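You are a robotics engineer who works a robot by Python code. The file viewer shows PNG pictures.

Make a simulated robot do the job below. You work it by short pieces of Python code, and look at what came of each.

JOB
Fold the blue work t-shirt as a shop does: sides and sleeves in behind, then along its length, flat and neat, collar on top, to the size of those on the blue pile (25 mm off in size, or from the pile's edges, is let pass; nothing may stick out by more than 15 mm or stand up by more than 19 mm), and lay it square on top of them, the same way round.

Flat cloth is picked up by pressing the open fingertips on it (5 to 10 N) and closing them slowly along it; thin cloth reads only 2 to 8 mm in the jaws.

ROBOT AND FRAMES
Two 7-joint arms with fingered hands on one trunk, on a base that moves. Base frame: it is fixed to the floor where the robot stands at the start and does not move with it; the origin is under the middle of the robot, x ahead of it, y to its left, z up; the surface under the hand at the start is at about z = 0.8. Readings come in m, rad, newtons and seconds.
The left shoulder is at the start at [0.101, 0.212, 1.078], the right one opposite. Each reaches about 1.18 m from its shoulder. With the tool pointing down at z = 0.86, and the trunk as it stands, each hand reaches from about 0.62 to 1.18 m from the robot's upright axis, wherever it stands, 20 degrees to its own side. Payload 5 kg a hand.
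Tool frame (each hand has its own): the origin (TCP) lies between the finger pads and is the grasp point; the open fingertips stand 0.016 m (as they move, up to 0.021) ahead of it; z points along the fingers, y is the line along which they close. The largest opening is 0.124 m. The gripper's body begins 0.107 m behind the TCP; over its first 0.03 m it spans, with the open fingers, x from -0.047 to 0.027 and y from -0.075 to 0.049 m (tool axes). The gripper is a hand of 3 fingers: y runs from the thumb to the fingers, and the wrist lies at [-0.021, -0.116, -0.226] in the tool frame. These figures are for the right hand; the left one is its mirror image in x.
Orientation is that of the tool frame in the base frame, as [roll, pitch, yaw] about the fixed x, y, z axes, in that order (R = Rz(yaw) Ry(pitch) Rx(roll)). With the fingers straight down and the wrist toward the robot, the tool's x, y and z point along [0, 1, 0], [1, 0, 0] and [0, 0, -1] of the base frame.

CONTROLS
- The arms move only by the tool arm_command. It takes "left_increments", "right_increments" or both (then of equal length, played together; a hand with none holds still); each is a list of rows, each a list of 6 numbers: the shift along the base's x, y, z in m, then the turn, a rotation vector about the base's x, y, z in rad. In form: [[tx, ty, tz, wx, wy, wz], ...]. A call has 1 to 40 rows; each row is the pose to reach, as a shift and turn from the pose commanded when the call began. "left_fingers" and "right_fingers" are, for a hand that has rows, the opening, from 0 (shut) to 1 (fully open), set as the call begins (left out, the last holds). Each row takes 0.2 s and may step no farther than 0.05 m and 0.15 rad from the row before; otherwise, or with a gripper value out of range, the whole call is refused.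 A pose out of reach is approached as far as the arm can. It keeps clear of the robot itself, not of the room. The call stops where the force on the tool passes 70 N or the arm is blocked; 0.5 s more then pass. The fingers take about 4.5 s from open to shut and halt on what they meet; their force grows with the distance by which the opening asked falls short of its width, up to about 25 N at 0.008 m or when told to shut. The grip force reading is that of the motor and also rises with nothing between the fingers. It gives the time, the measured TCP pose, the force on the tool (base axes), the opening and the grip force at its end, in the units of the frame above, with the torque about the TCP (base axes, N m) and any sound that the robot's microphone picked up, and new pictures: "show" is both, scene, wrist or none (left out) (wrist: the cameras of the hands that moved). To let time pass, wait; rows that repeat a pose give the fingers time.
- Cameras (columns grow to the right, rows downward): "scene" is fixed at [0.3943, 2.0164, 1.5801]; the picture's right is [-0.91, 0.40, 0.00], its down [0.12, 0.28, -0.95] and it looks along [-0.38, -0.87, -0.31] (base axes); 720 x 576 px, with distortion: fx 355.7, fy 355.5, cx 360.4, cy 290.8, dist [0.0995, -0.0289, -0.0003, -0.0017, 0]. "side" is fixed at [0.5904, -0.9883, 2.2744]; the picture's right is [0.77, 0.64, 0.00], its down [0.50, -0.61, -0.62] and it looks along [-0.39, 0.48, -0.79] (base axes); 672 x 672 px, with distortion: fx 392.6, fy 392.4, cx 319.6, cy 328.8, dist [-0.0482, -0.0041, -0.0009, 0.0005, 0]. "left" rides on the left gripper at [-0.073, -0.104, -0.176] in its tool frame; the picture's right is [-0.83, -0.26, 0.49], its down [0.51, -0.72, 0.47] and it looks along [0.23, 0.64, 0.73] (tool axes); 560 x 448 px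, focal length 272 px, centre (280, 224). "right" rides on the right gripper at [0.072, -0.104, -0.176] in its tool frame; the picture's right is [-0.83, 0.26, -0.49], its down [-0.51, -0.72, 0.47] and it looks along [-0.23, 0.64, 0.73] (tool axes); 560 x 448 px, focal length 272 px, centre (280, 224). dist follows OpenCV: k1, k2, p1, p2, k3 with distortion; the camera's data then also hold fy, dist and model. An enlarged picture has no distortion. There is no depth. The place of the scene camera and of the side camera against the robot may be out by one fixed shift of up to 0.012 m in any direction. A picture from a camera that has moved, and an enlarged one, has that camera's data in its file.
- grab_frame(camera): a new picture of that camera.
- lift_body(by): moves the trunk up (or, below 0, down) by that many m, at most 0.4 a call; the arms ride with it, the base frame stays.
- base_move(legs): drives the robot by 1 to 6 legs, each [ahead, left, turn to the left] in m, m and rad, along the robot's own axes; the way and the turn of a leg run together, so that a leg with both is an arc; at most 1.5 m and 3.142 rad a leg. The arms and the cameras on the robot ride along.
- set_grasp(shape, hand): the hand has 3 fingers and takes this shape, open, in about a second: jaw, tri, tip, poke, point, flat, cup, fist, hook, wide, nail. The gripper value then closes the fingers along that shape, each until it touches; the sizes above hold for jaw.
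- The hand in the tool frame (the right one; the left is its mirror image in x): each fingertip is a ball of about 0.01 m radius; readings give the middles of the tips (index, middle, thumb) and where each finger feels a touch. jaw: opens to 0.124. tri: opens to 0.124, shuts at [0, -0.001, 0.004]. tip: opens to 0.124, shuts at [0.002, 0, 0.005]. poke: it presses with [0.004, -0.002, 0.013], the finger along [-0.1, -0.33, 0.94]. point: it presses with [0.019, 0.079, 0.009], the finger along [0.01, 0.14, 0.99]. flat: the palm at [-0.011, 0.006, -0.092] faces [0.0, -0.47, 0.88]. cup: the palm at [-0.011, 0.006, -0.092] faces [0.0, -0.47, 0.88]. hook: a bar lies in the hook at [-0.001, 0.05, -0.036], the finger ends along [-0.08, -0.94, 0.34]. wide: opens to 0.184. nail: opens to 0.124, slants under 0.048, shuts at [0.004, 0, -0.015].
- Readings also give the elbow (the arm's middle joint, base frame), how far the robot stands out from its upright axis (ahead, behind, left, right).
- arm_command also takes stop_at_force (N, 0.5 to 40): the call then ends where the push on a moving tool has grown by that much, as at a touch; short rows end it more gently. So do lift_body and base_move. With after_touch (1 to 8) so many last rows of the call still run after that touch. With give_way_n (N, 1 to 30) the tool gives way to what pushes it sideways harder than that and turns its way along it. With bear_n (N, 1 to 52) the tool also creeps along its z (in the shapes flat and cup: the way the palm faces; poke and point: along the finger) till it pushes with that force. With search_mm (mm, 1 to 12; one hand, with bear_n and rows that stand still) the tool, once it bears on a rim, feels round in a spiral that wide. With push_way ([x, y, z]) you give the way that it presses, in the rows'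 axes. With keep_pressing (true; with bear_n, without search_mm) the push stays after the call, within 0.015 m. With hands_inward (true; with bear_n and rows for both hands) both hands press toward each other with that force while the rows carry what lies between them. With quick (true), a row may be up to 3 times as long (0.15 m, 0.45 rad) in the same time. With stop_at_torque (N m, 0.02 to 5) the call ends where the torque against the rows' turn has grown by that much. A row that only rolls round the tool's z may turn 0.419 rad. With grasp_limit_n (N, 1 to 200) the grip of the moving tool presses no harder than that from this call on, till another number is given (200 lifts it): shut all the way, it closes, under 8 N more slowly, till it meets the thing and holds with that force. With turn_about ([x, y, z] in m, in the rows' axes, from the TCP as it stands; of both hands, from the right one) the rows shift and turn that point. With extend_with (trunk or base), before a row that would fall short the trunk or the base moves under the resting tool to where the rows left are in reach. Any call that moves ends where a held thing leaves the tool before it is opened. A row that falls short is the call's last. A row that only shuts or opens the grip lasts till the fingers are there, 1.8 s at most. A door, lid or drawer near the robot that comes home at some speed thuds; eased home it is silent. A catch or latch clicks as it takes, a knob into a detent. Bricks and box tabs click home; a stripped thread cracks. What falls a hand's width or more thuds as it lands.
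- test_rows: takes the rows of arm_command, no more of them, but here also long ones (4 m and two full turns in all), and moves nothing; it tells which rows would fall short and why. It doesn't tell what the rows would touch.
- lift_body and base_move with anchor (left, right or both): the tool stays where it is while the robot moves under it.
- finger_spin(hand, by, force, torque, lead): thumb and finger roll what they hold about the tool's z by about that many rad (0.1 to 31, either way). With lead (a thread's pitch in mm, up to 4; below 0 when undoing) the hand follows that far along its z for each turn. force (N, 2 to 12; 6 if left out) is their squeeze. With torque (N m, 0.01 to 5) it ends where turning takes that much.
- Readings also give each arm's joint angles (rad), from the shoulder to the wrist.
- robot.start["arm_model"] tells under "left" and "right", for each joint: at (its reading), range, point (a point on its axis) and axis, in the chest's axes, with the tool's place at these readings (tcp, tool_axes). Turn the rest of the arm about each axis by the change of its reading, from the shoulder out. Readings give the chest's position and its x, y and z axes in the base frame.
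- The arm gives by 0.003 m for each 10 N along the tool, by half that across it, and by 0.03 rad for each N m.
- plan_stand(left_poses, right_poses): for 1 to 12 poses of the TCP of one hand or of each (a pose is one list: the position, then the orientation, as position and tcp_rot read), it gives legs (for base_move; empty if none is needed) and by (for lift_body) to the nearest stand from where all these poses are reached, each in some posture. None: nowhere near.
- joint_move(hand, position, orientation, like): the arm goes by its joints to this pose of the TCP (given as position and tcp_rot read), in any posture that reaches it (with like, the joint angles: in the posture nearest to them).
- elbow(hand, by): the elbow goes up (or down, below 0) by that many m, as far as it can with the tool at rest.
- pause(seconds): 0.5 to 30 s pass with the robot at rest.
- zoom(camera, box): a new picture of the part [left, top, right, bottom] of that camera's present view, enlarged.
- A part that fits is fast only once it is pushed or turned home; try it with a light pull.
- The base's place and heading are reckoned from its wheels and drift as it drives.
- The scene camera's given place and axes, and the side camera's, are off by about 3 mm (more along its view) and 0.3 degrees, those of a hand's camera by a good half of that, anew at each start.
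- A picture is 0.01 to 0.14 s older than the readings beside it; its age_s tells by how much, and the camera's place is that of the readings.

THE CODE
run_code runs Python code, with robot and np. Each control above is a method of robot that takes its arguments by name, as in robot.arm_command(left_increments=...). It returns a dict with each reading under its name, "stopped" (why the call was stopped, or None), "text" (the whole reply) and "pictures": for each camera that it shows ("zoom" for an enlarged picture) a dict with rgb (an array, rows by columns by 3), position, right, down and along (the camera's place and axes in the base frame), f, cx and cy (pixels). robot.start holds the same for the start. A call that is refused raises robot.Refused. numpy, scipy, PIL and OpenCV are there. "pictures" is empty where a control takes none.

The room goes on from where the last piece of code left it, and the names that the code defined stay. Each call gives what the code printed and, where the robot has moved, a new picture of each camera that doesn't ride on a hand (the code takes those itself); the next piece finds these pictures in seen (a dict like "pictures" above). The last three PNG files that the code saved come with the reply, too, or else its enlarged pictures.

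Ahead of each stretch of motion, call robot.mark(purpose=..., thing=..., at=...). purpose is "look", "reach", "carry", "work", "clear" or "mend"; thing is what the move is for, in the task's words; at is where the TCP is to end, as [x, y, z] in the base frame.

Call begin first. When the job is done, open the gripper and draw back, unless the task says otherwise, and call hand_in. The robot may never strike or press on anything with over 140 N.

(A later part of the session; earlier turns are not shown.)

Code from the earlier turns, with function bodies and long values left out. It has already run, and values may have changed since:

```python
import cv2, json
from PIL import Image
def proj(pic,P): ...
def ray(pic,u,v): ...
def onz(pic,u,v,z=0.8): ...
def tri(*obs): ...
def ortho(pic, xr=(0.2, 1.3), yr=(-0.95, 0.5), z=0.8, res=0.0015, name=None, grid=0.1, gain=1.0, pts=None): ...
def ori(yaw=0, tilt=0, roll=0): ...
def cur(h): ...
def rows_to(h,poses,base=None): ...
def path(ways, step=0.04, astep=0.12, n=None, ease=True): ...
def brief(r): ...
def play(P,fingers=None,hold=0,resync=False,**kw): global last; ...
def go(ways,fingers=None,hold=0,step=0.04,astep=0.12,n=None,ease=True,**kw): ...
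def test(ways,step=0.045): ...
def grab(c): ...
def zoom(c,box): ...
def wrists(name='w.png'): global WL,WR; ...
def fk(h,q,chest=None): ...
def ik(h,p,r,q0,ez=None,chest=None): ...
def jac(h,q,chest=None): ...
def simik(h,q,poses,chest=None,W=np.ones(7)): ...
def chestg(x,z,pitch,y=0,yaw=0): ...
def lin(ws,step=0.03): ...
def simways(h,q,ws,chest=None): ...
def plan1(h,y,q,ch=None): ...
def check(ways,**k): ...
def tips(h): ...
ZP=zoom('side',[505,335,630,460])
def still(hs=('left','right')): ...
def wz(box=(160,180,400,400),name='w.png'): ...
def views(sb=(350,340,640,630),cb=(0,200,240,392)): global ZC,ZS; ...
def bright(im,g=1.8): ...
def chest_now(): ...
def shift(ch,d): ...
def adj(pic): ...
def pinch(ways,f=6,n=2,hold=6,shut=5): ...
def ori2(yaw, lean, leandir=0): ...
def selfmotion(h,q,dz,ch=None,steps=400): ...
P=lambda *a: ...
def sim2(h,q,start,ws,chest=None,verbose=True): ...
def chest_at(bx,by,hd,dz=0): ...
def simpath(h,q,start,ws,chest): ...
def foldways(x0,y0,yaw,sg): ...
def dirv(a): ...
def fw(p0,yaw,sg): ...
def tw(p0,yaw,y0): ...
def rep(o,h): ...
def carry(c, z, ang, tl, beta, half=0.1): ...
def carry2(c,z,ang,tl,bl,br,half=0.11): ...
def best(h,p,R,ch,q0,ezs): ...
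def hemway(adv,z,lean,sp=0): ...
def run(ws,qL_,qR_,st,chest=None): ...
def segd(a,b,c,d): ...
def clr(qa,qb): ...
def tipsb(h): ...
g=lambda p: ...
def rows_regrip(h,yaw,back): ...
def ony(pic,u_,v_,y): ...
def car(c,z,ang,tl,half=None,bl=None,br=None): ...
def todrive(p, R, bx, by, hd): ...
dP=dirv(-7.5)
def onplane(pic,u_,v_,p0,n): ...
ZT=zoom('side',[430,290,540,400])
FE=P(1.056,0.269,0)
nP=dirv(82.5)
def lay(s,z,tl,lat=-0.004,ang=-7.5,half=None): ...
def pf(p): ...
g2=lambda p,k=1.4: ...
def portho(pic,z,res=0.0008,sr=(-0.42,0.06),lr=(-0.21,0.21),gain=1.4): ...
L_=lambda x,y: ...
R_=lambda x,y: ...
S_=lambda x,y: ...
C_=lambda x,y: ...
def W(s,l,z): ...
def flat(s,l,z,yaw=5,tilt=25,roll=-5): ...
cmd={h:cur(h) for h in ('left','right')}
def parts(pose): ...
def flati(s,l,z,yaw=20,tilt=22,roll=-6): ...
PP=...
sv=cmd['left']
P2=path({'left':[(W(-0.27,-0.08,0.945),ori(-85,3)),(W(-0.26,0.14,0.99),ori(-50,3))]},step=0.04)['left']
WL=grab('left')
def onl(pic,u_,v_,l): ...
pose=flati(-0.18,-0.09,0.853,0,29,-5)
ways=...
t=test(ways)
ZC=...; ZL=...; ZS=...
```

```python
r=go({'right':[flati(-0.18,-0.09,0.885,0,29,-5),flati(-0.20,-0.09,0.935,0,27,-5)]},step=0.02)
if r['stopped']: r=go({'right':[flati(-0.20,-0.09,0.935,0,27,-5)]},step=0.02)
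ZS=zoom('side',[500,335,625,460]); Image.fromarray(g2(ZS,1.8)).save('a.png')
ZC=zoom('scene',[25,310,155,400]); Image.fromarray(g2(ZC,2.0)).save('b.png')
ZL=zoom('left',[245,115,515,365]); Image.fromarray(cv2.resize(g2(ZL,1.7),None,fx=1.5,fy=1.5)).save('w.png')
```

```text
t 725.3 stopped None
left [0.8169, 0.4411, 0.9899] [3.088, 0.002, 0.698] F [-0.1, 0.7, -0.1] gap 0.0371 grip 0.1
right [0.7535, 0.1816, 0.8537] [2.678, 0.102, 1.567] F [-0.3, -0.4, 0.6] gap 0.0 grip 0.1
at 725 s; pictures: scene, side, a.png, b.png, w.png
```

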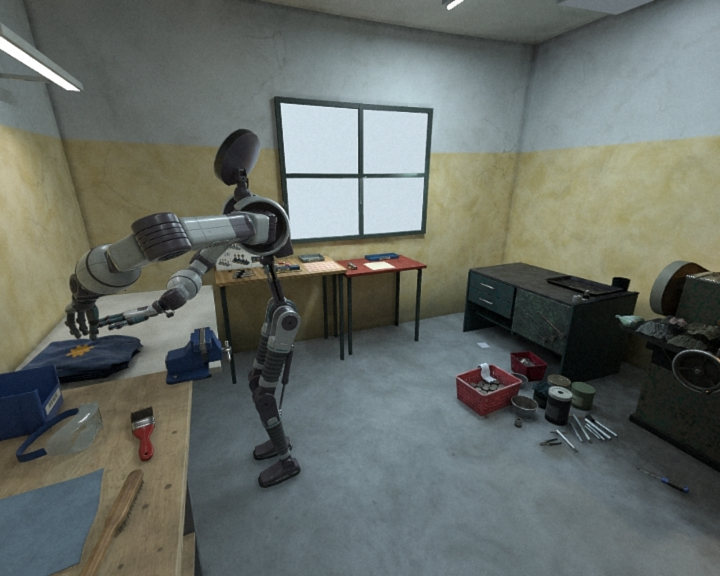

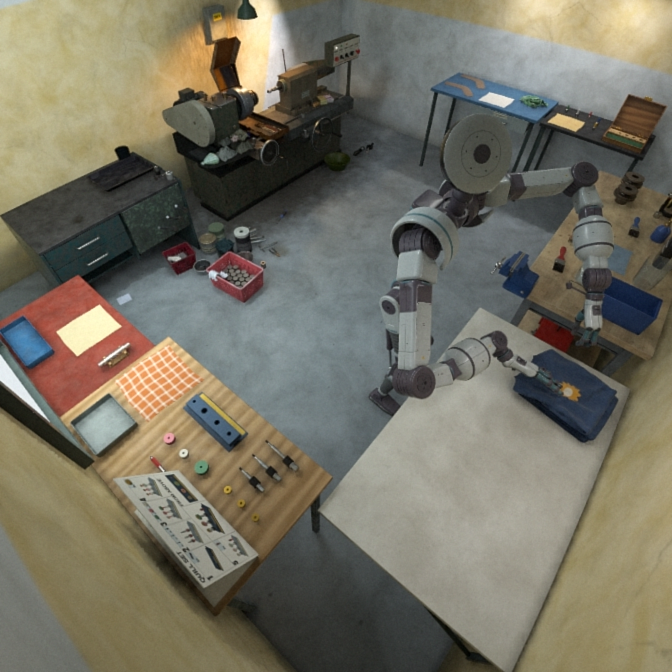

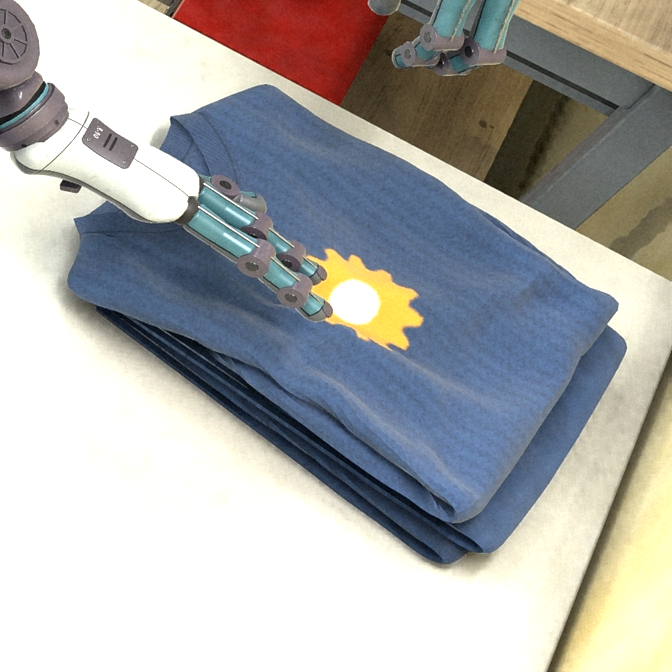

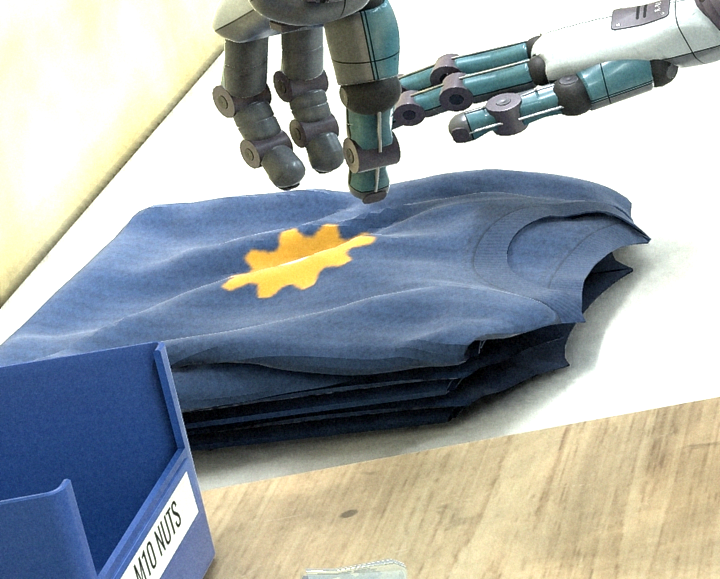

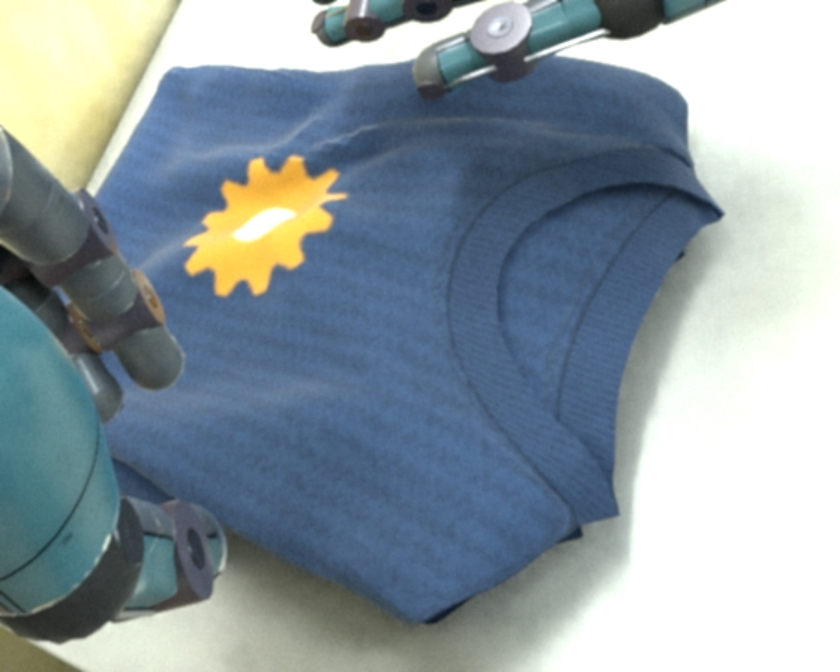

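```python
from scipy import ndimage as ndi
def warp(pic,z,res,sr,lr,off=(0,0,0)):
    ss=np.arange(sr[1],sr[0],-res); ls=np.arange(lr[1],lr[0],-res); S_,L_=np.meshgrid(ss,ls,indexing='ij')
    X=FE[None,None]+S_[...,None]*dP+L_[...,None]*nP; X[...,2]=z; X=X+np.array(off)
    uv=proj(pic,X).astype(np.float32); gray=np.log(pic['rgb'].astype(np.float32).sum(2)+20)
    return cv2.remap(gray,uv[...,0],uv[...,1],cv2.INTER_CUBIC,borderValue=np.nan)
def mosaic(cam,box,nx,ny):
    x0,y0,x1,y1=box; w=(x1-x0)/nx; h=(y1-y0)/ny
    return [zoom(cam,[int(x0+i*w-3),int(y0+j*h-3),int(x0+(i+1)*w+3),int(y0+(j+1)*h+3)]) for i in range(nx) for j in range(ny)]
def warpm(pics,z,res,sr,lr,off=(0,0,0)):
    out=None
    for p in pics:
        w=warp(p,z,res,sr,lr,off); m=np.isfinite(w); 
        w0=np.where(m,w,0); mm=m.astype(np.float32)
        G=lambda a,s:cv2.GaussianBlur(a,(0,0),s)
        hp=G(w0,1.0)/np.maximum(G(mm,1.0),1e-3)-G(w0,5)/np.maximum(G(mm,5),1e-3)
        hp=np.where(m,np.clip(hp,-0.06,0.06),np.nan)
        out=hp if out is None else np.where(np.isfinite(out),out,hp)
    return np.nan_to_num(out)
def sweep(A,B,zs,res=0.001,sr=(-0.38,0.01),lr=(-0.16,0.16),offB=(0,0,0),win=7):
    sc=[]
    G=lambda a:cv2.GaussianBlur(a,(0,0),win)
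    for z in zs:
        a=warpm(A,z,res,sr,lr); b=warpm(B,z,res,sr,lr,offB)
        sc.append(G(a*b)/np.sqrt(G(a*a)*G(b*b)+1e-10))
    return np.array(sc)
SA=[adj(p) for p in mosaic('side',(510,345,620,440),1,1)]
LB=mosaic('left',(250,120,505,355),2,2)
zs=np.arange(0.83,0.892,0.002)
best_=[]
for dx in (-0.006,-0.004,-0.002,0,0.002,0.004):
    sc=sweep(LB,SA,zs[::2],offB=(dx,0,0)); best_.append((round(float(sc.max(0)[60:330,60:260].mean()),3),dx))
print(best_)
```

```text
[(0.374, -0.006), (0.371, -0.004), (0.386, -0.002), (0.39, 0), (0.381, 0.002), (0.37, 0.004)]
at 725 s; pictures: 1029_zoom.png, 1030_zoom.png, 1031_zoom.png
```

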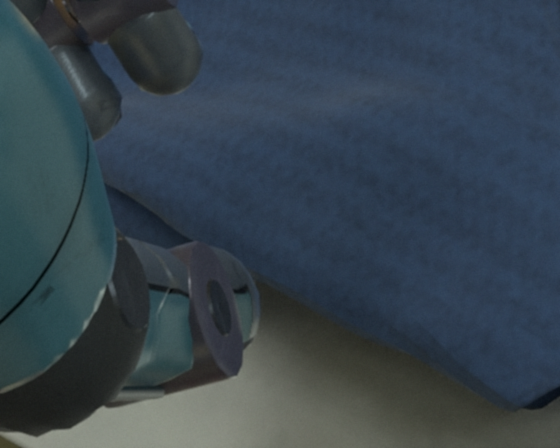

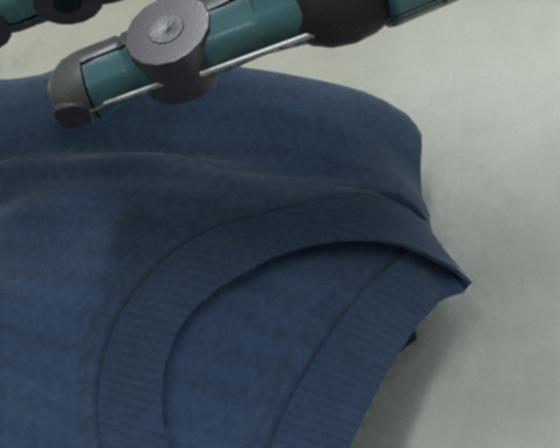

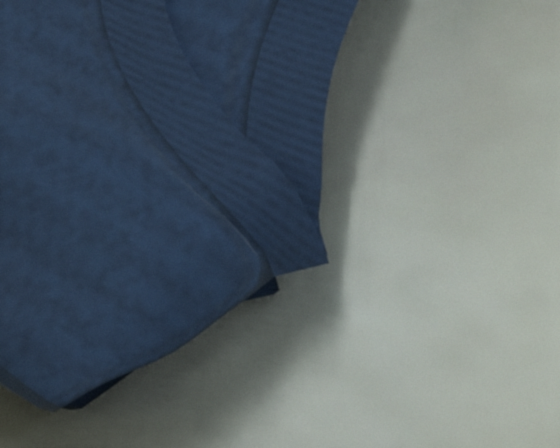

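```python
def sgm(cost,p1=0.04,p2=0.6):
    D,H,Wd_=cost.shape; tot=np.zeros_like(cost)
    for ax,rev in ((1,0),(1,1),(2,0),(2,1)):
        c=np.moveaxis(cost,ax,0); c=c[::-1] if rev else c
        L=np.zeros_like(c); L[0]=c[0]
        for i in range(1,len(c)):
            p=L[i-1]; m=p.min(0,keepdims=True)
            up=np.vstack([p[1:],p[-1:]+9]); dn=np.vstack([p[:1]+9,p[:-1]])
            L[i]=c[i]+np.minimum(np.minimum(p,np.minimum(up,dn)+p1),m+p2)-m
        L=L[::-1] if rev else L; tot+=np.moveaxis(L,0,ax)
    return tot
def showh(sc,zs,ref,name='o1.png',res=0.001,sr=(-0.38,0.01),lr=(-0.16,0.16),p1=0.3,p2=6):
    T=sgm(1-sc,p1,p2); k=T.argmin(0); Hm=zs[k]; conf=np.take_along_axis(sc,k[None],0)[0]
    col=cv2.applyColorMap(np.clip((Hm-0.84)/0.045*255,0,255).astype(np.uint8),cv2.COLORMAP_JET)[...,::-1].copy()
    col=(col*np.clip(conf*2.2,0.15,1)[...,None]).astype(np.uint8); col=cv2.resize(col,None,fx=2,fy=2,interpolation=0)
    for i in range(15,Hm.shape[0],25):
        for j in range(15,Hm.shape[1],25):
            if conf[i,j]>0.25: cv2.putText(col,f'{Hm[i,j]*1000-800:.0f}',(2*j-9,2*i+4),0,0.42,(255,255,255),1)
    im=portho(ref,0.86,res=0.0005,sr=sr,lr=lr,gain=1.8); im=cv2.resize(im,(col.shape[1],col.shape[0]))
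    Image.fromarray(np.hstack([col,im])).save(name); return Hm,conf
sc=sweep(LB,SA,zs,offB=(-0.0005,0,0),win=6)
Hm,conf=showh(sc,zs,ZL)
```

```text
at 725 s; pictures: o1.png
```

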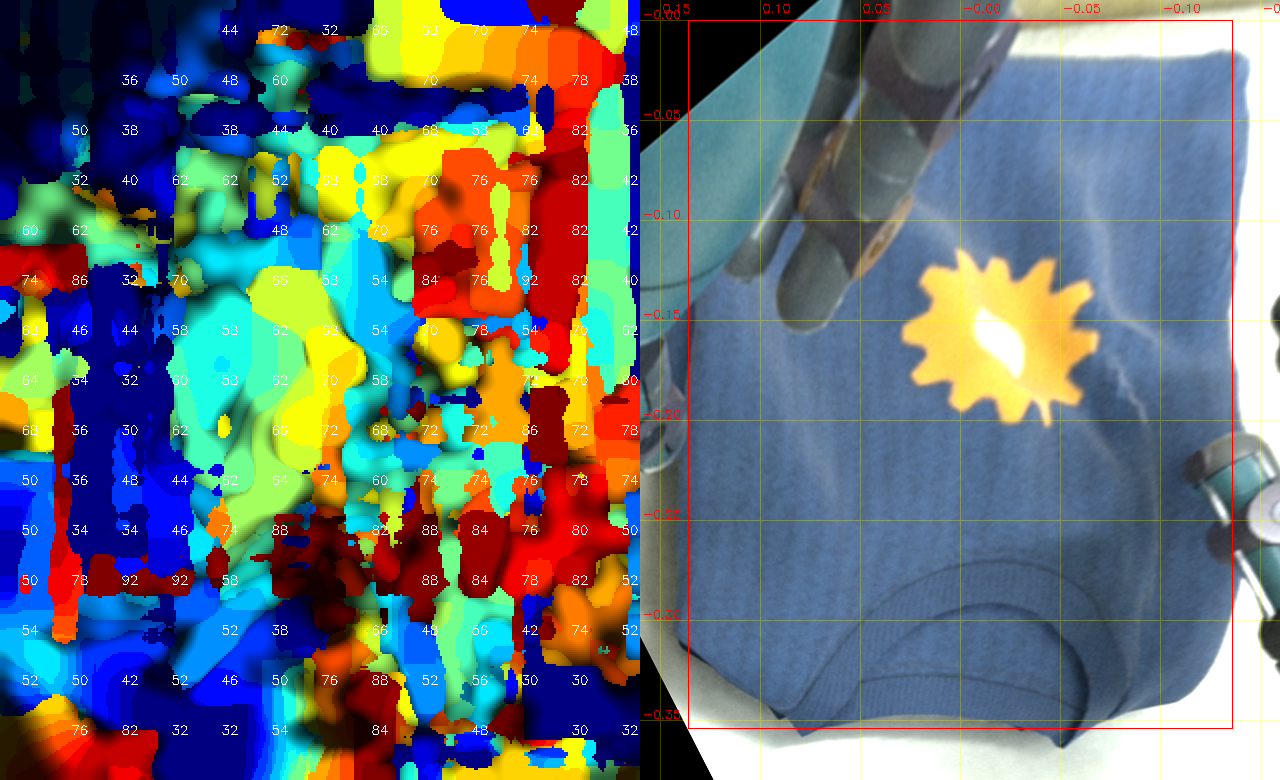

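```python
def pat(s,l,yaw=0,tilt=27,roll=-3,f=9,zlo=0.843,zhi=0.893,pre=()):
    r=go({'right':list(pre)+[flati(s,l,zhi,yaw,tilt,roll),flati(s,l,0.868,yaw,tilt,roll)]},step=0.03)
    r=go({'right':[flati(s,l,zlo,yaw,tilt,roll)]},step=0.005,stop_at_force=f,ease=False)
    print('  pat',[pf(x) for x in tipsb('right')]); return r
def up(s,l,yaw=0,tilt=27,roll=-3,z=0.897): return flati(s,l,z,yaw,tilt,roll)
robot.mark(purpose='work',thing='blue work t-shirt',at=list(flati(-0.255,-0.095,0.853,0,26,-3)[0].round(3)))
pat(-0.255,-0.093,0,26,-3)
pat(-0.185,-0.02,0,26,-3,pre=[up(-0.25,-0.088,0,26)])
pat(-0.115,-0.06,0,23,-3,pre=[up(-0.18,-0.022,0,26)])
r=go({'right':[flati(-0.117,-0.06,0.895,0,23,-3),flati(-0.25,-0.15,0.915,8,25,-4),flati(-0.36,-0.235,0.875,14,27,-5)]},step=0.035)
print(pf(cur('right')[0]+cur('right')[1].apply([0.072,-0.104,-0.176])))
ZS=zoom('side',[500,335,625,460]); Image.fromarray(g2(ZS,1.8)).save('a.png')
ZC=zoom('scene',[25,310,155,400]); Image.fromarray(g2(ZC,2.0)).save('b.png')
WR=grab('right'); ZL=zoom('left',[245,115,515,365]); Image.fromarray(np.hstack([g2(ZL,1.7),g2(WR,1.7)])).save('w.png')
```

```text
t 727.0 stopped None
left [0.8167, 0.4411, 0.9899] [3.088, 0.002, 0.698] F [-0.4, 0.6, -0.1] gap 0.0371 grip 0.1
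right [0.6968, 0.1885, 0.787] [2.692, 0.071, 1.569] F [-0.3, -0.2, 1.2] gap 0.0 grip 0.0
t 729.2 stopped stopped in row 6 (right hand): the force on the tool changed by as much as was asked; the commanded pose now lies on the row's line, as far along as the tool got
left [0.8164, 0.4413, 0.9895] [3.088, 0.002, 0.698] F [-0.2, 0.5, -0.1] gap 0.0371 grip 0.0
right [0.6981, 0.19, 0.7715] [2.669, 0.064, 1.568] F [1.0, -0.3, 5.9] gap 0.0 grip 0.0
  pat [array([-0.256, -0.092,  0.852]), array([-0.239, -0.121,  0.853]), array([-0.317, -0.065,  0.851])]
t 731.9 stopped None
left [0.8167, 0.4411, 0.9898] [3.088, 0.002, 0.698] F [-0.4, 0.6, 0.1] gap 0.0371 grip 0.0
right [0.7751, 0.2517, 0.7873] [2.717, 0.059, 1.57] F [-0.2, -0.4, 0.9] gap 0.1192 grip 0.0
t 733.8 stopped stopped in row 6 (right hand): the force on the tool changed by as much as was asked; the commanded pose now lies on the row's line, as far along as the tool got
left [0.8164, 0.4411, 0.9894] [3.088, 0.002, 0.698] F [-0.4, 0.5, -0.3] gap 0.0371 grip 0.0
right [0.7757, 0.253, 0.7742] [2.694, 0.046, 1.568] F [0.1, -0.8, 6.2] gap 0.0 grip 0.1
  pat [array([-0.184, -0.021,  0.852]), array([-0.168, -0.05 ,  0.853]), array([-0.245,  0.007,  0.854])]
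t 736.4 stopped None
left [0.8169, 0.4411, 0.9897] [3.088, 0.002, 0.698] F [-0.3, 0.5, 0.0] gap 0.0371 grip 0.0
right [0.8365, 0.2032, 0.7927] [2.764, 0.066, 1.58] F [-0.1, -0.3, 0.6] gap 0.1192 grip 0.1
t 738.4 stopped stopped in row 6 (right hand): the force on the tool changed by as much as was asked; the commanded pose now lies on the row's line, as far along as the tool got
left [0.8164, 0.4412, 0.9894] [3.088, 0.002, 0.698] F [0.0, 0.4, 0.2] gap 0.0371 grip 0.0
right [0.8367, 0.2042, 0.7788] [2.736, 0.06, 1.575] F [-0.6, -0.4, 5.6] gap 0.0 grip 0.1
  pat [array([-0.116, -0.06 ,  0.853]), array([-0.098, -0.088,  0.854]), array([-0.175, -0.032,  0.857])]
t 741.8 stopped None
left [0.8168, 0.4412, 0.9896] [3.088, 0.002, 0.698] F [-0.2, 0.5, 0.3] gap 0.0371 grip 0.0
right [0.5837, 0.0378, 0.793] [2.698, 0.093, 1.816] F [0.0, -0.2, 0.9] gap 0.0 grip 0.2
[-0.626 -0.277  0.9  ]
at 742 s; pictures: scene, side, a.png, b.png, w.png
```

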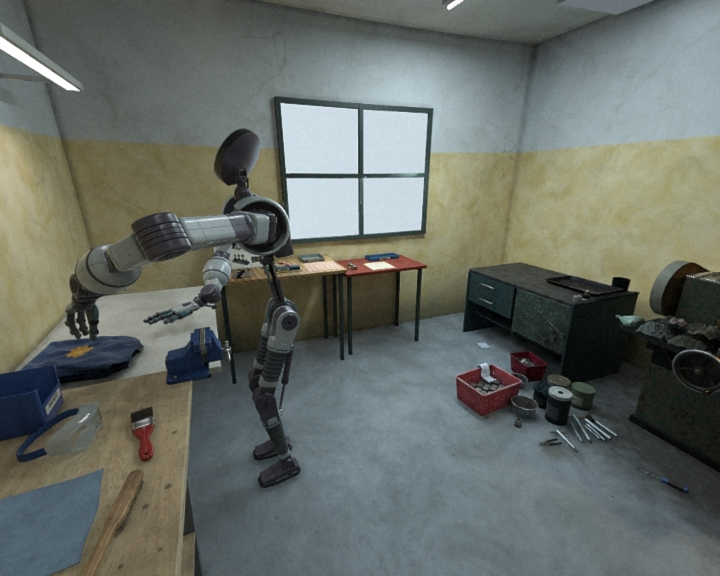

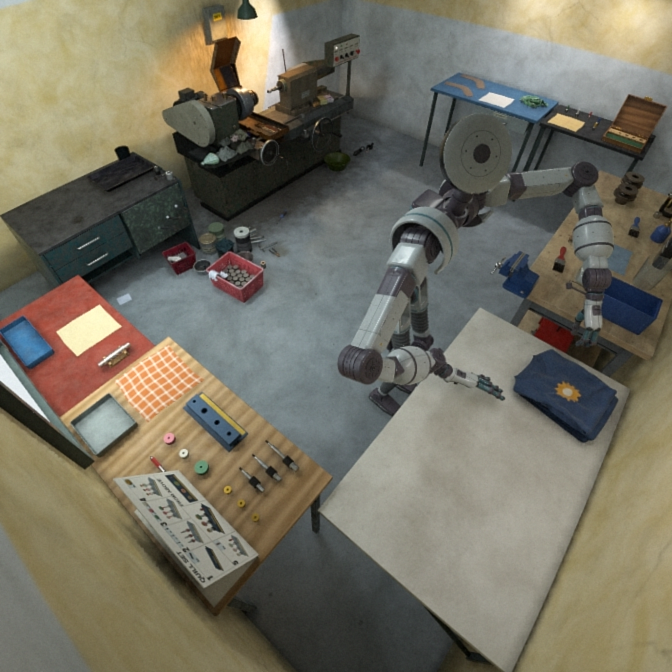

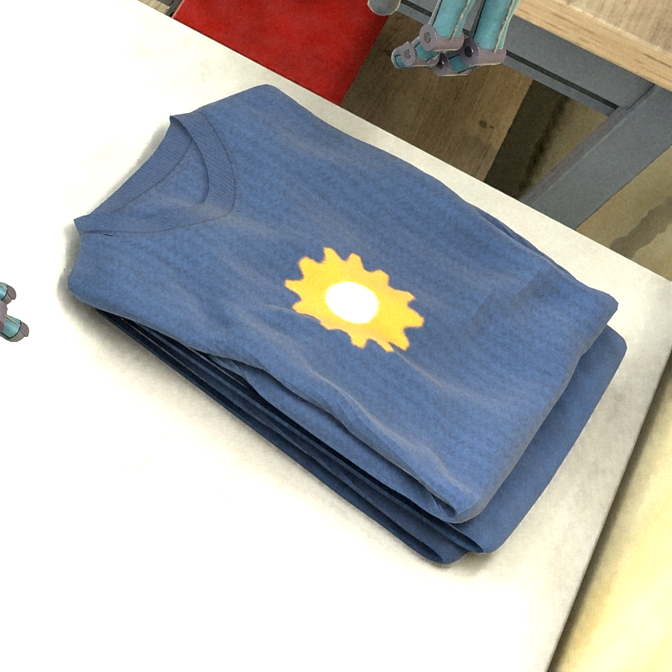

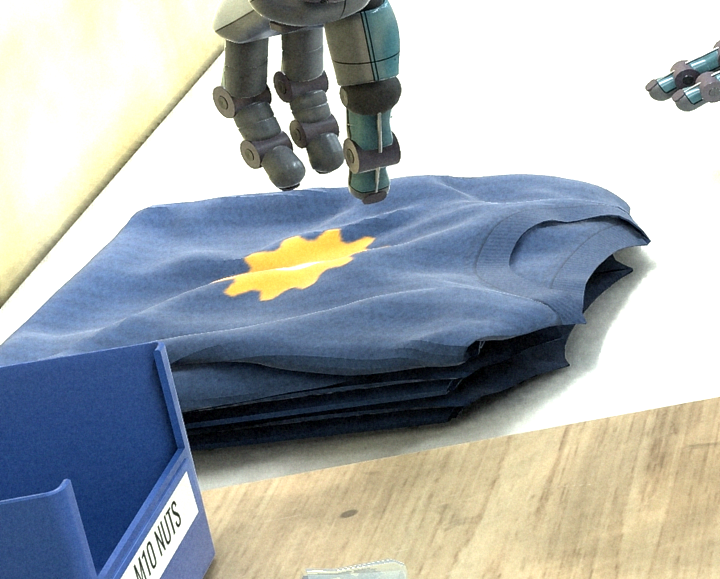

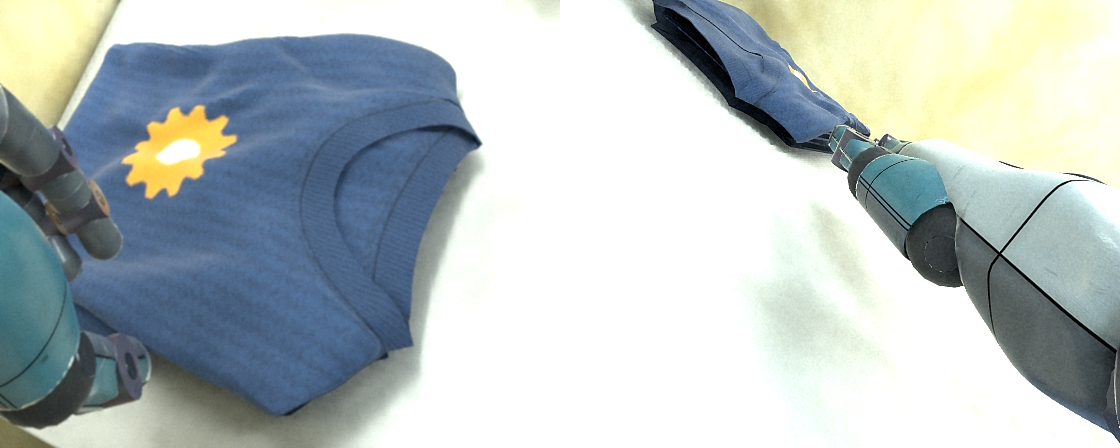

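```python
def vview(pic,c,half=0.25,zr=(0.79,0.91),res=0.0004,gain=1.8):
    d=c-pic['position']; d[2]=0; d/=np.linalg.norm(d); rt=np.array([d[1],-d[0],0])
    us=np.arange(-half,half,res); zz_=np.arange(zr[1],zr[0],-res); Z,U=np.meshgrid(zz_,us,indexing='ij')
    X=c[None,None]+U[...,None]*rt; X[...,2]=Z; uv=proj(pic,X).astype(np.float32)
    im=np.clip(cv2.remap(pic['rgb'],uv[...,0],uv[...,1],cv2.INTER_CUBIC)*gain,0,255).astype(np.uint8)
    for z in np.arange(0.80,0.901,0.01):
        r_=int(round((zr[1]-z)/res)); im[r_,::6]=(255,0,0); cv2.putText(im,f'{z:.2f}',(2,r_-2),0,0.4,(255,0,0),1)
    return im
ZR=zoom('right',[80,0,320,170])
Image.fromarray(vview(ZR,W(-0.2,-0.02,0.85))).save('o1.png')
def mask(pic):
    a=pic['rgb'].astype(float); m=(a[...,2]>a[...,0]*1.12+2)|((a[...,0]>a[...,2]*1.7)&(a[...,0]>110))
    return ndi.binary_fill_holes(ndi.binary_closing(m,iterations=2))
def hull(pics,sr=(-0.37,0.0),lr=(-0.15,0.15),res=0.01):
    ss=np.arange(sr[1]-res/2,sr[0],-res); ls=np.arange(lr[1]-res/2,lr[0],-res); zs_=np.arange(0.835,0.92,0.001)
    S_,L_,Z_=np.meshgrid(ss,ls,zs_,indexing='ij'); X=FE+S_[...,None]*dP+L_[...,None]*nP; X[...,2]=Z_
    ok=np.ones(S_.shape,bool)
    for p in pics:
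        m=mask(p); a=p['rgb'].astype(float); dark=a.sum(2)<170
        uv=proj(p,X.reshape(-1,1,3)).reshape(S_.shape+(2,)); u_=np.round(uv[...,0]).astype(int); v_=np.round(uv[...,1]).astype(int)
        ins=(u_>=0)&(u_<m.shape[1])&(v_>=0)&(v_<m.shape[0]); mm=np.ones(S_.shape,bool); mm[ins]=(m|dark)[v_[ins],u_[ins]]; ok&=mm
    top=np.where(ok.all(2),len(zs_)-1,np.argmin(ok,axis=2)); return ss,ls,zs_[top]
ss,ls,Ht=hull([ZR],res=0.02)
print('     ',' '.join(f'{l*100:4.0f}' for l in ls))
for s,row in zip(ss,Ht): print(f'{s*100:5.0f}',' '.join(f'{(z-0.8)*1000:4.0f}' for z in row))
Image.fromarray(g2(ZR,1.8)).save('w.png')
```

```text
14   12   10    8    6    4    2   -0   -2   -4   -6   -8  -10  -12  -14
   -1   68   67   62   61   59   55   55   58   60   62   61   35   35   40   45
   -3   69   70   66   62   62   59   57   58   61   63   63   65   35   39   46
   -5   69   68   70   65   64   62   58   59   61   63   65   64   39   37   46
   -7   68   72   71   69   65   65   61   60   61   63   66   65   39   35   47
   -9   71   69   72   73   69   67   65   61   62   64   66   67   35   35   48
  -11   74   72   71   71   73   68   68   64   63   65   66   68   68   41   49
  -13   75   75   72   74   73   73   69   68   64   65   67   69   69   47   35
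  -15   76   77   76   73   76   76   72   70   68   65   67   70   71   44   35
  -17   74   77   78   76   74   75   76   72   71   67   68   70   72   71   36
  -19   70   76   78   79   77   76   77   76   73   71   68   71   73   73   55
  -21   65   72   77   79   80   77   79   79   75   74   70   71   73   75   51
  -23   55   67   73   79   81   80   77   80   79   75   74   71   74   75   75
  -25   43   56   69   75   80   82   81   79   80   78   76   73   74   76   77
  -27  120   45   58   70   77   82   83   81   82   82   78   77   74   76   78
  -29  120  120   47   60   72   78   82   84   81   83   82   79   76   77   79
  -31  120  120  120   48   61   74   80   84   85   82   83   81   80   77   80
  -33  120  120  120  120   50   63   75   82   85   85   84   85   81   79   80
  -35  120  120  120  120  120   52   65   77   83   86   86   86   85   83   80
at 742 s; pictures: o1.png, w.png
```

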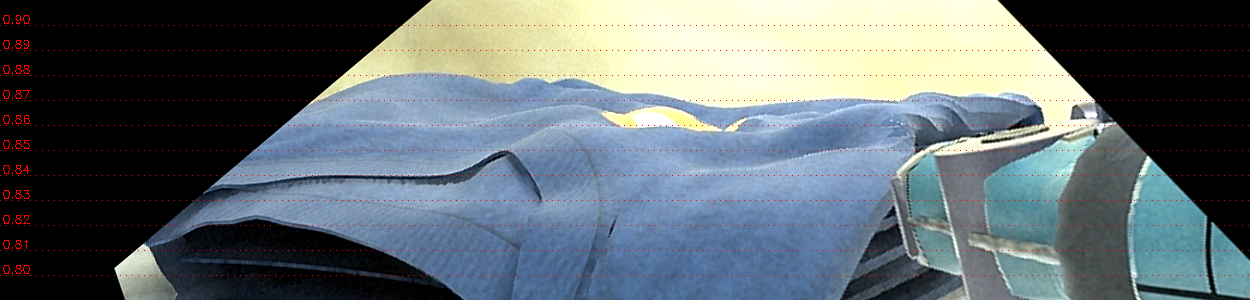

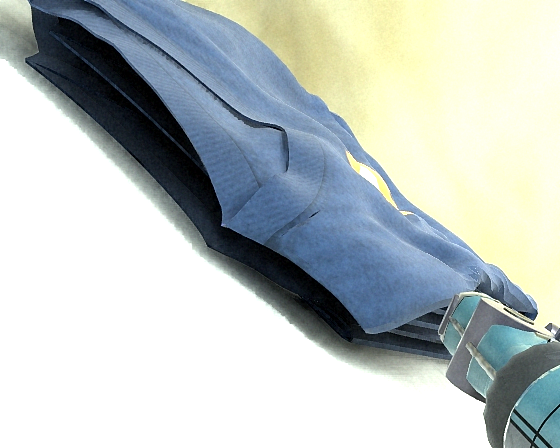

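```python
ZS2=zoom('side',[505,360,555,410]); ZL2=zoom('left',[420,125,510,205]); ZR2=zoom('right',[170,80,290,170])
Image.fromarray(g2(ZS2,2.2)).save('a.png'); Image.fromarray(np.hstack([g2(ZL2,2.0),g2(ZR2,2.2)])).save('w.png')
Image.fromarray(np.hstack([portho(ZL,0.845,gain=1.7),portho(adj(ZS),0.845,gain=1.7)])).save('o1.png')
```

```text
at 742 s; pictures: a.png, w.png, o1.png
```

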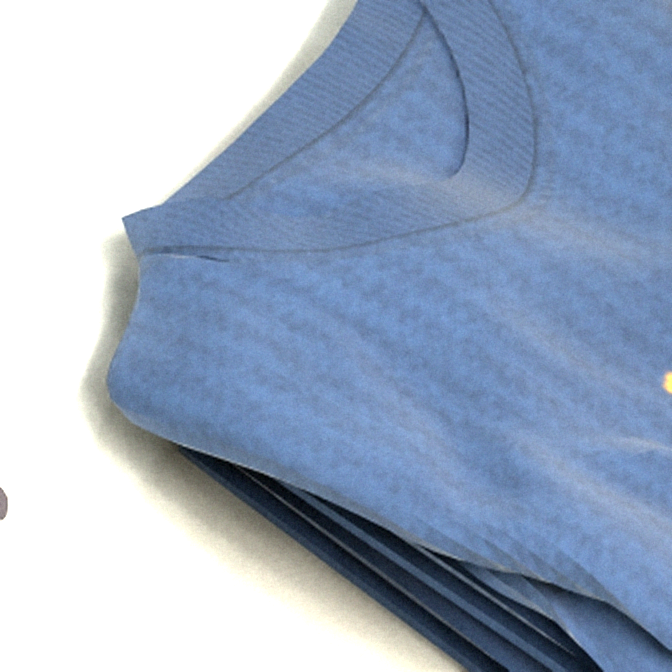

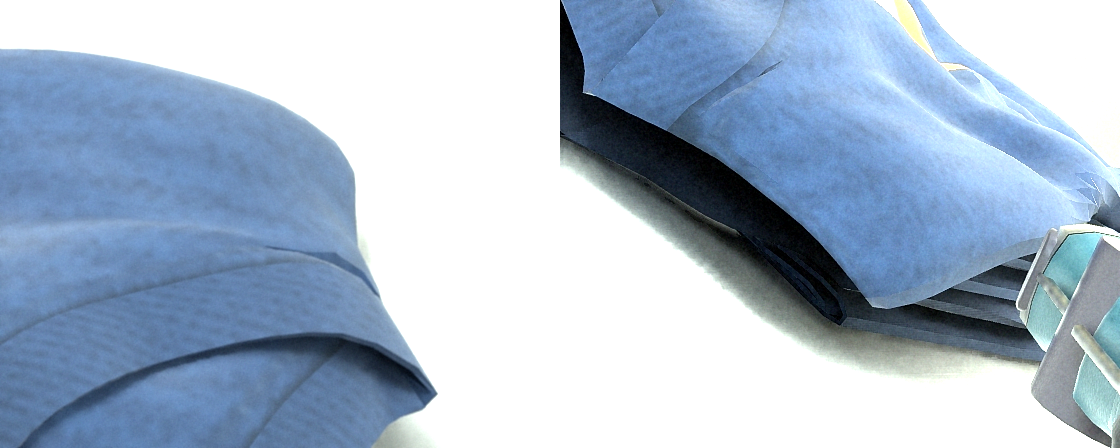

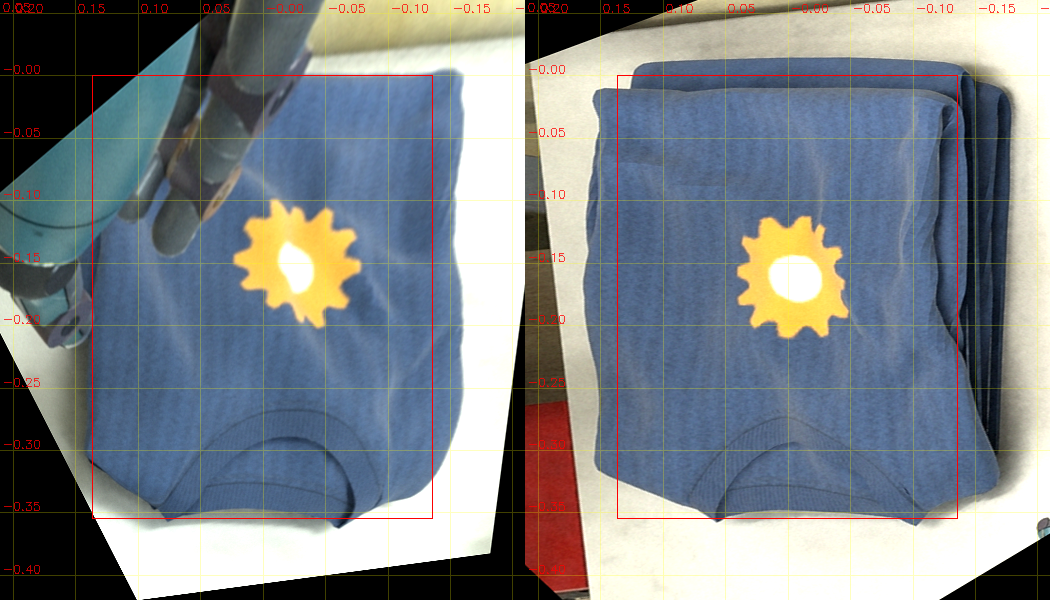

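```python
for nm,a,b in [('R sh corner',(875-560,306),(112,402)),('R tip',(583-560,92),(122,218)),('R edge a',(905-560,304),(180,445)),('R edge b',(1030-560,252),(400,530)),('pile bottom corner',(838-560,326),(178,449))]:
    p_,e_=tri((ZR2,*a),(adj(ZS2),*b)); print(nm,pf(p_),e_)
for uv in [(240,465),(330,497),(415,540)]:
    print(uv,[pf(onz(adj(ZS2),*uv,z)) for z in (0.83,0.84,0.85)])
```

```text
R sh corner [-0.327 -0.149  0.819] [0.0014 0.0014]
R tip [-0.361 -0.078  0.816] [0.0001 0.0001]
R edge a [-0.303 -0.146  0.819] [0.0008 0.0008]
R edge b [-0.24  -0.142  0.842] [0.0015 0.0015]
pile bottom corner [-0.303 -0.134  0.801] [0.001 0.001]
(240, 465) [array([-0.287, -0.146,  0.83 ]), array([-0.287, -0.154,  0.84 ]), array([-0.287, -0.162,  0.85 ])]
(330, 497) [array([-0.261, -0.136,  0.83 ]), array([-0.261, -0.144,  0.84 ]), array([-0.261, -0.152,  0.85 ])]
(415, 540) [array([-0.235, -0.13 ,  0.83 ]), array([-0.235, -0.138,  0.84 ]), array([-0.236, -0.146,  0.85 ])]
at 742 s; pictures: none, as the robot has not moved
```

```python
a1=portho(adj(ZP),0.83,gain=1.7); a2=portho(adj(ZT),0.83,gain=1.7); a3=portho(adj(ZS),0.83,gain=1.7)
Image.fromarray(np.hstack([a1,a2,a3])).save('o1.png')
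Z5=zoom('side',[570,385,630,445]); Image.fromarray(g2(Z5,1.8)).save('a.png')
print(pf(adj(ZS)['position']),pf(adj(ZC)['position']))
```

```text
[-0.294 -1.3    2.269] [-0.881  1.654  1.575]
at 742 s; pictures: o1.png, a.png
```

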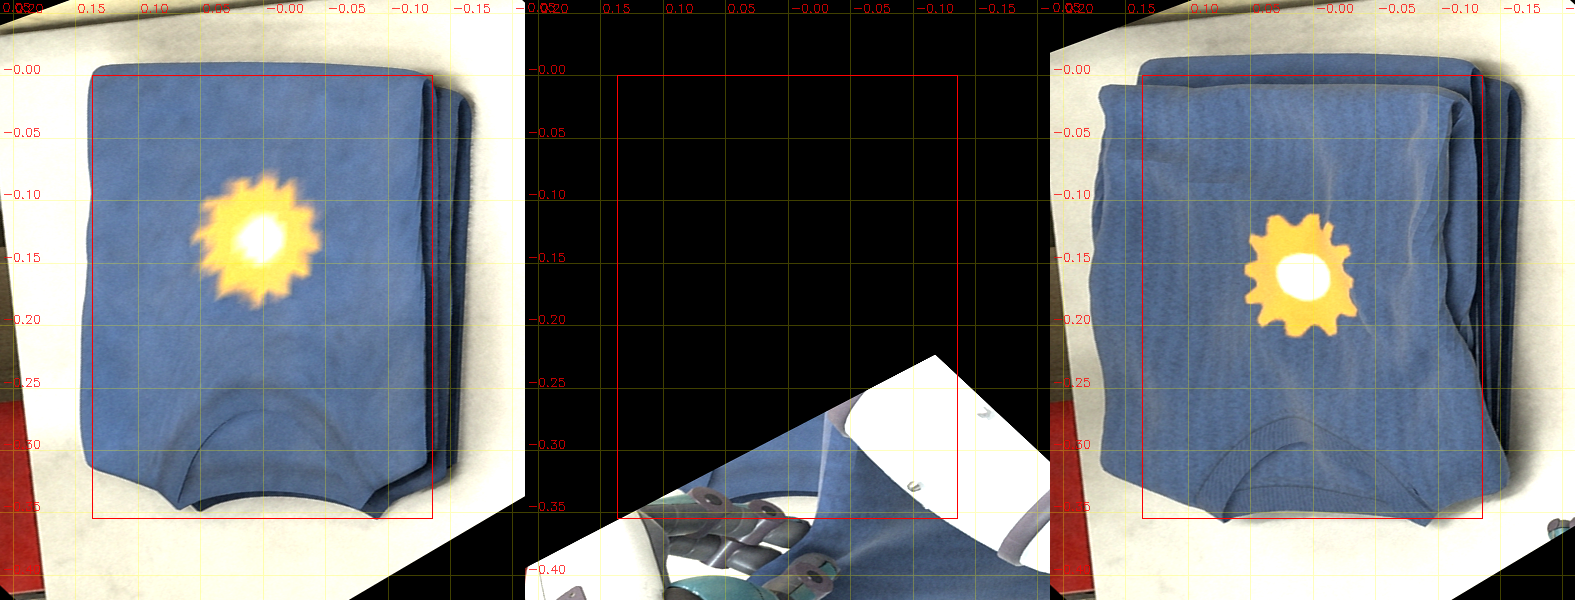

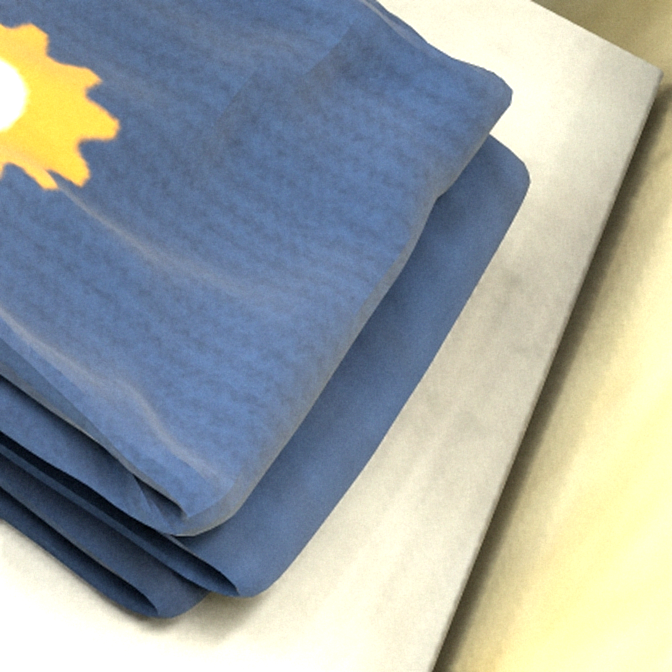

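```python
kw=dict(res=0.0004,sr=(-0.12,0.05),lr=(-0.2,-0.02),gain=2.2)
a1=portho(adj(ZP),0.82,**kw); a3=portho(adj(Z5),0.82,**kw)
kw=dict(res=0.0004,sr=(-0.39,-0.22),lr=(-0.2,-0.02),gain=2.2)
b1=portho(adj(ZP),0.82,**kw); b3=portho(adj(ZS2),0.82,**kw)
Image.fromarray(np.vstack([np.hstack([a1,a3]),np.hstack([b1,b3])])).save('o1.png')
print(ZP['position'],Z5['position'])
```

```text
[ 0.5904 -0.9883  2.2744] [ 0.5904 -0.9882  2.2744]
at 742 s; pictures: o1.png
```

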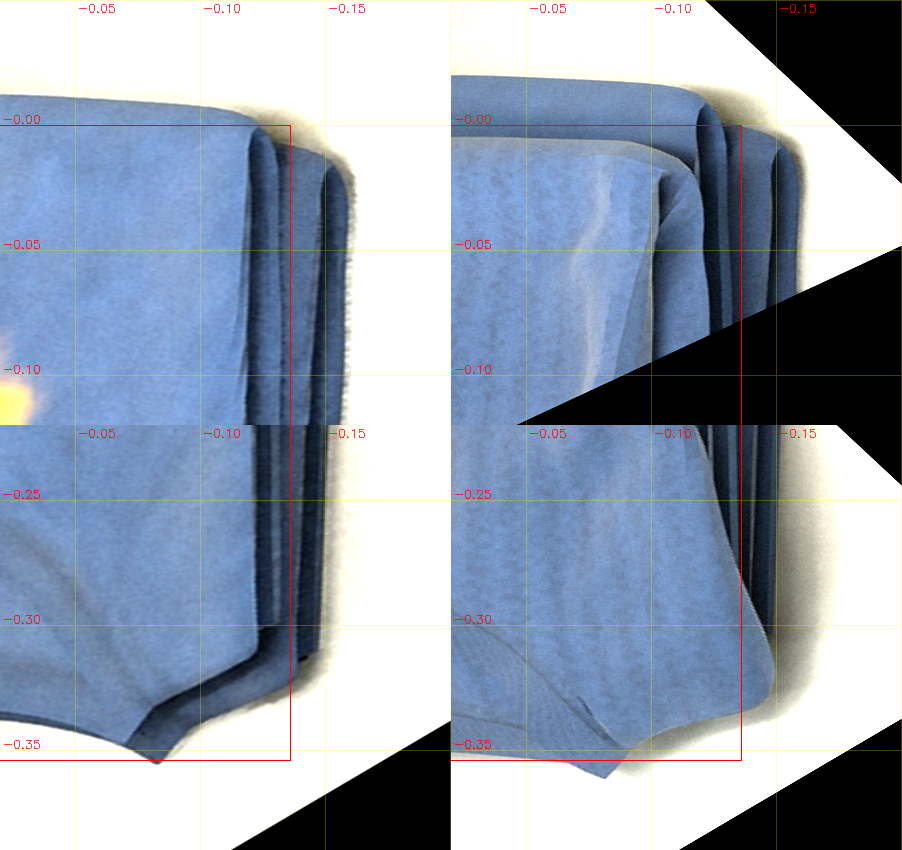

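```python
robot.mark(purpose='mend',thing='blue work t-shirt',at=list(W(-0.025,-0.005,0.856).round(3)))
ways={'left':[(W(-0.10,0.04,0.95),ori(-22,0)),(W(-0.034,-0.003,0.905),ori(-10,-2)),(W(-0.027,-0.005,0.885),ori(-9,-3))]}
t=test(ways); print(check(ways))
if 'every row' in t['text']:
    r=go(ways,step=0.035)
    print([pf(x) for x in tipsb('left')])
    WL=grab('left'); Image.fromarray(g2(WL,1.6)).save('w.png')
    Z5=zoom('side',[570,370,640,440]); Image.fromarray(g2(Z5,1.4)).save('a.png')
    ZC=zoom('scene',[0,310,90,382]); Image.fromarray(g2(ZC,1.6)).save('b.png')
```

```text
every row is in reach
left fingertips at the last pose, as now bent (base frame): [[1.055, 0.255, 0.878], [1.059, 0.278, 0.878], [0.999, 0.272, 0.882]]
left elbow end [0.65 0.59 1.3 ] minz 1.3 y 0.59 0.85 q [ 1.61  0.25 -1.96  1.13  1.07 -0.76  1.07] err 0.0
True
t 744.8 stopped None
left [1.0284, 0.2667, 0.884] [-3.089, 0.003, 1.416] F [-0.1, 0.4, 0.1] gap 0.0371 grip 0.1
right [0.5836, 0.0372, 0.7931] [2.7, 0.095, 1.814] F [-0.7, -0.1, 1.0] gap 0.0 grip 0.0
[array([ 0.001, -0.014,  0.877]), array([0.001, 0.009, 0.878]), array([-0.057, -0.005,  0.882])]
at 745 s; pictures: scene, side, w.png, a.png, b.png
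```

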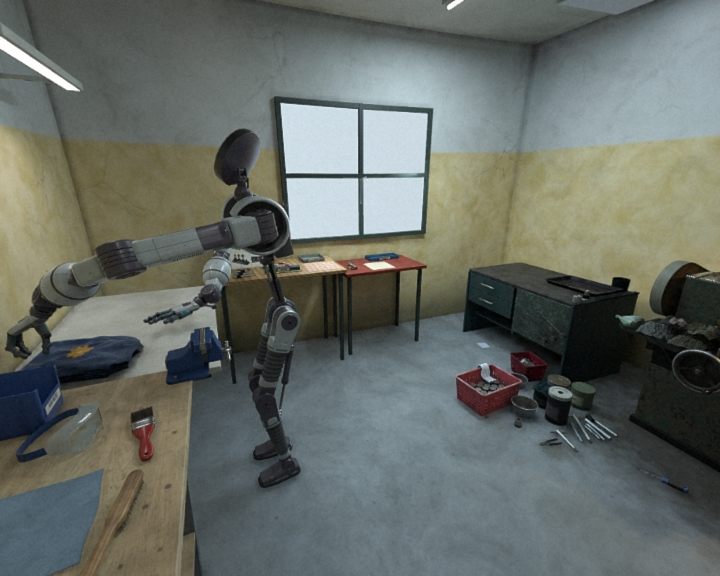

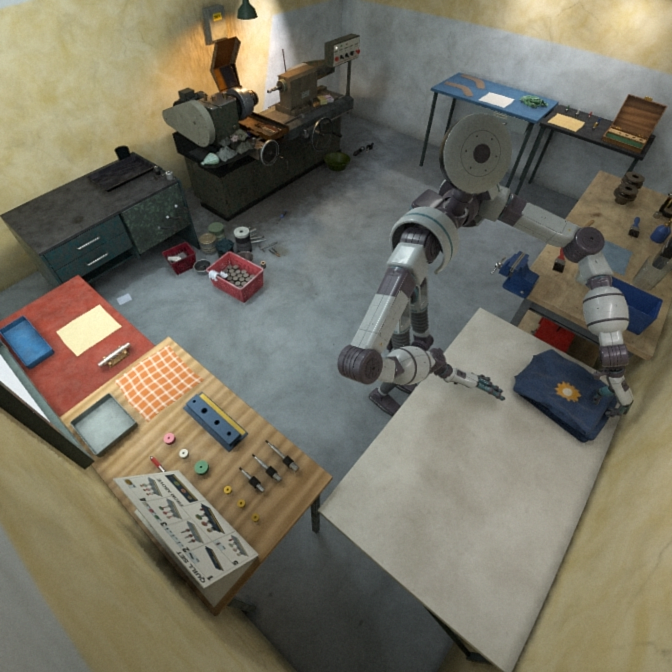

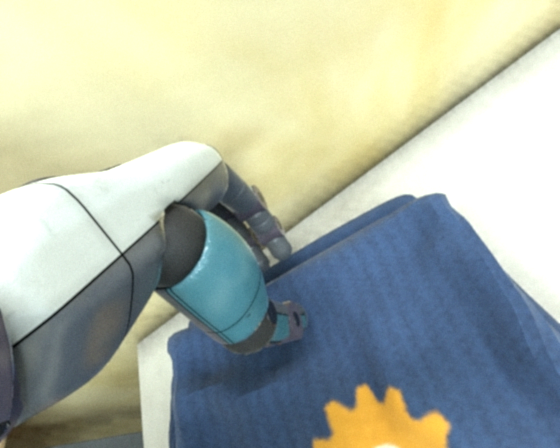

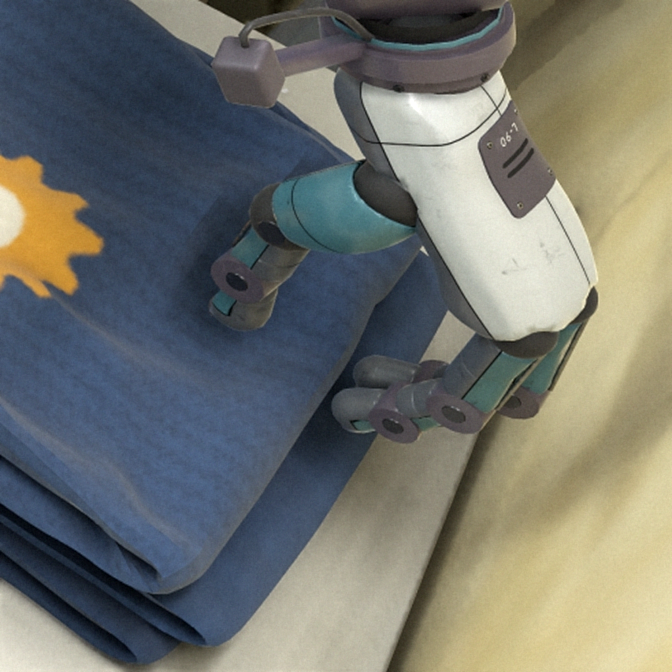

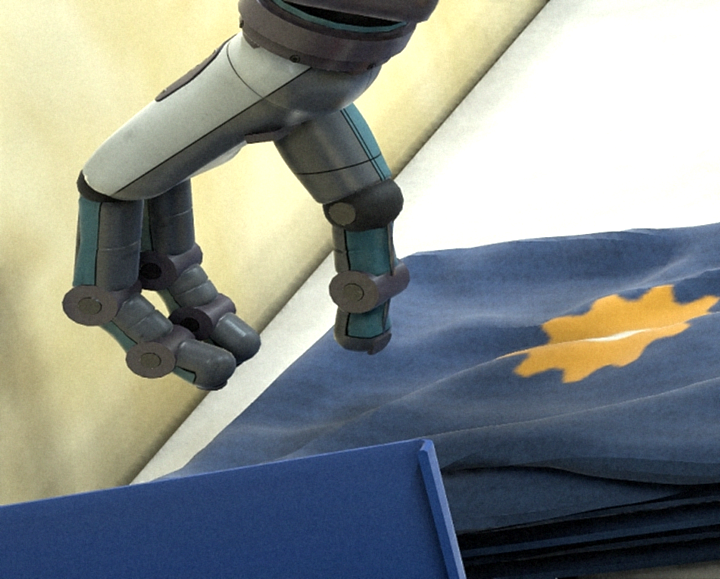

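```python
import inspect
print(cur('left'), cur('right'))
print([pf(t) for t in tipsb('left')])
```

```text
<lambda> (p, k=1.4)
(array([1.0284, 0.2667, 0.884 ]), Rotation.from_matrix(array([[ 0.15417817,  0.9866525 , -0.05240175],
                            [ 0.98803851, -0.1541215 ,  0.00514491],
                            [-0.003     , -0.05256818, -0.99861283]]))) (array([0.5836, 0.0372, 0.7931]), Rotation.from_matrix(array([[-0.2397274 ,  0.86770405,  0.43545431],
                            [ 0.96619506,  0.25705956,  0.01968474],
                            [-0.09485717,  0.42545278, -0.89999558]])))
[array([ 0.001, -0.014,  0.877]), array([0.001, 0.009, 0.878]), array([-0.057, -0.005,  0.882])]
at 745 s; pictures: none, as the robot has not moved
```

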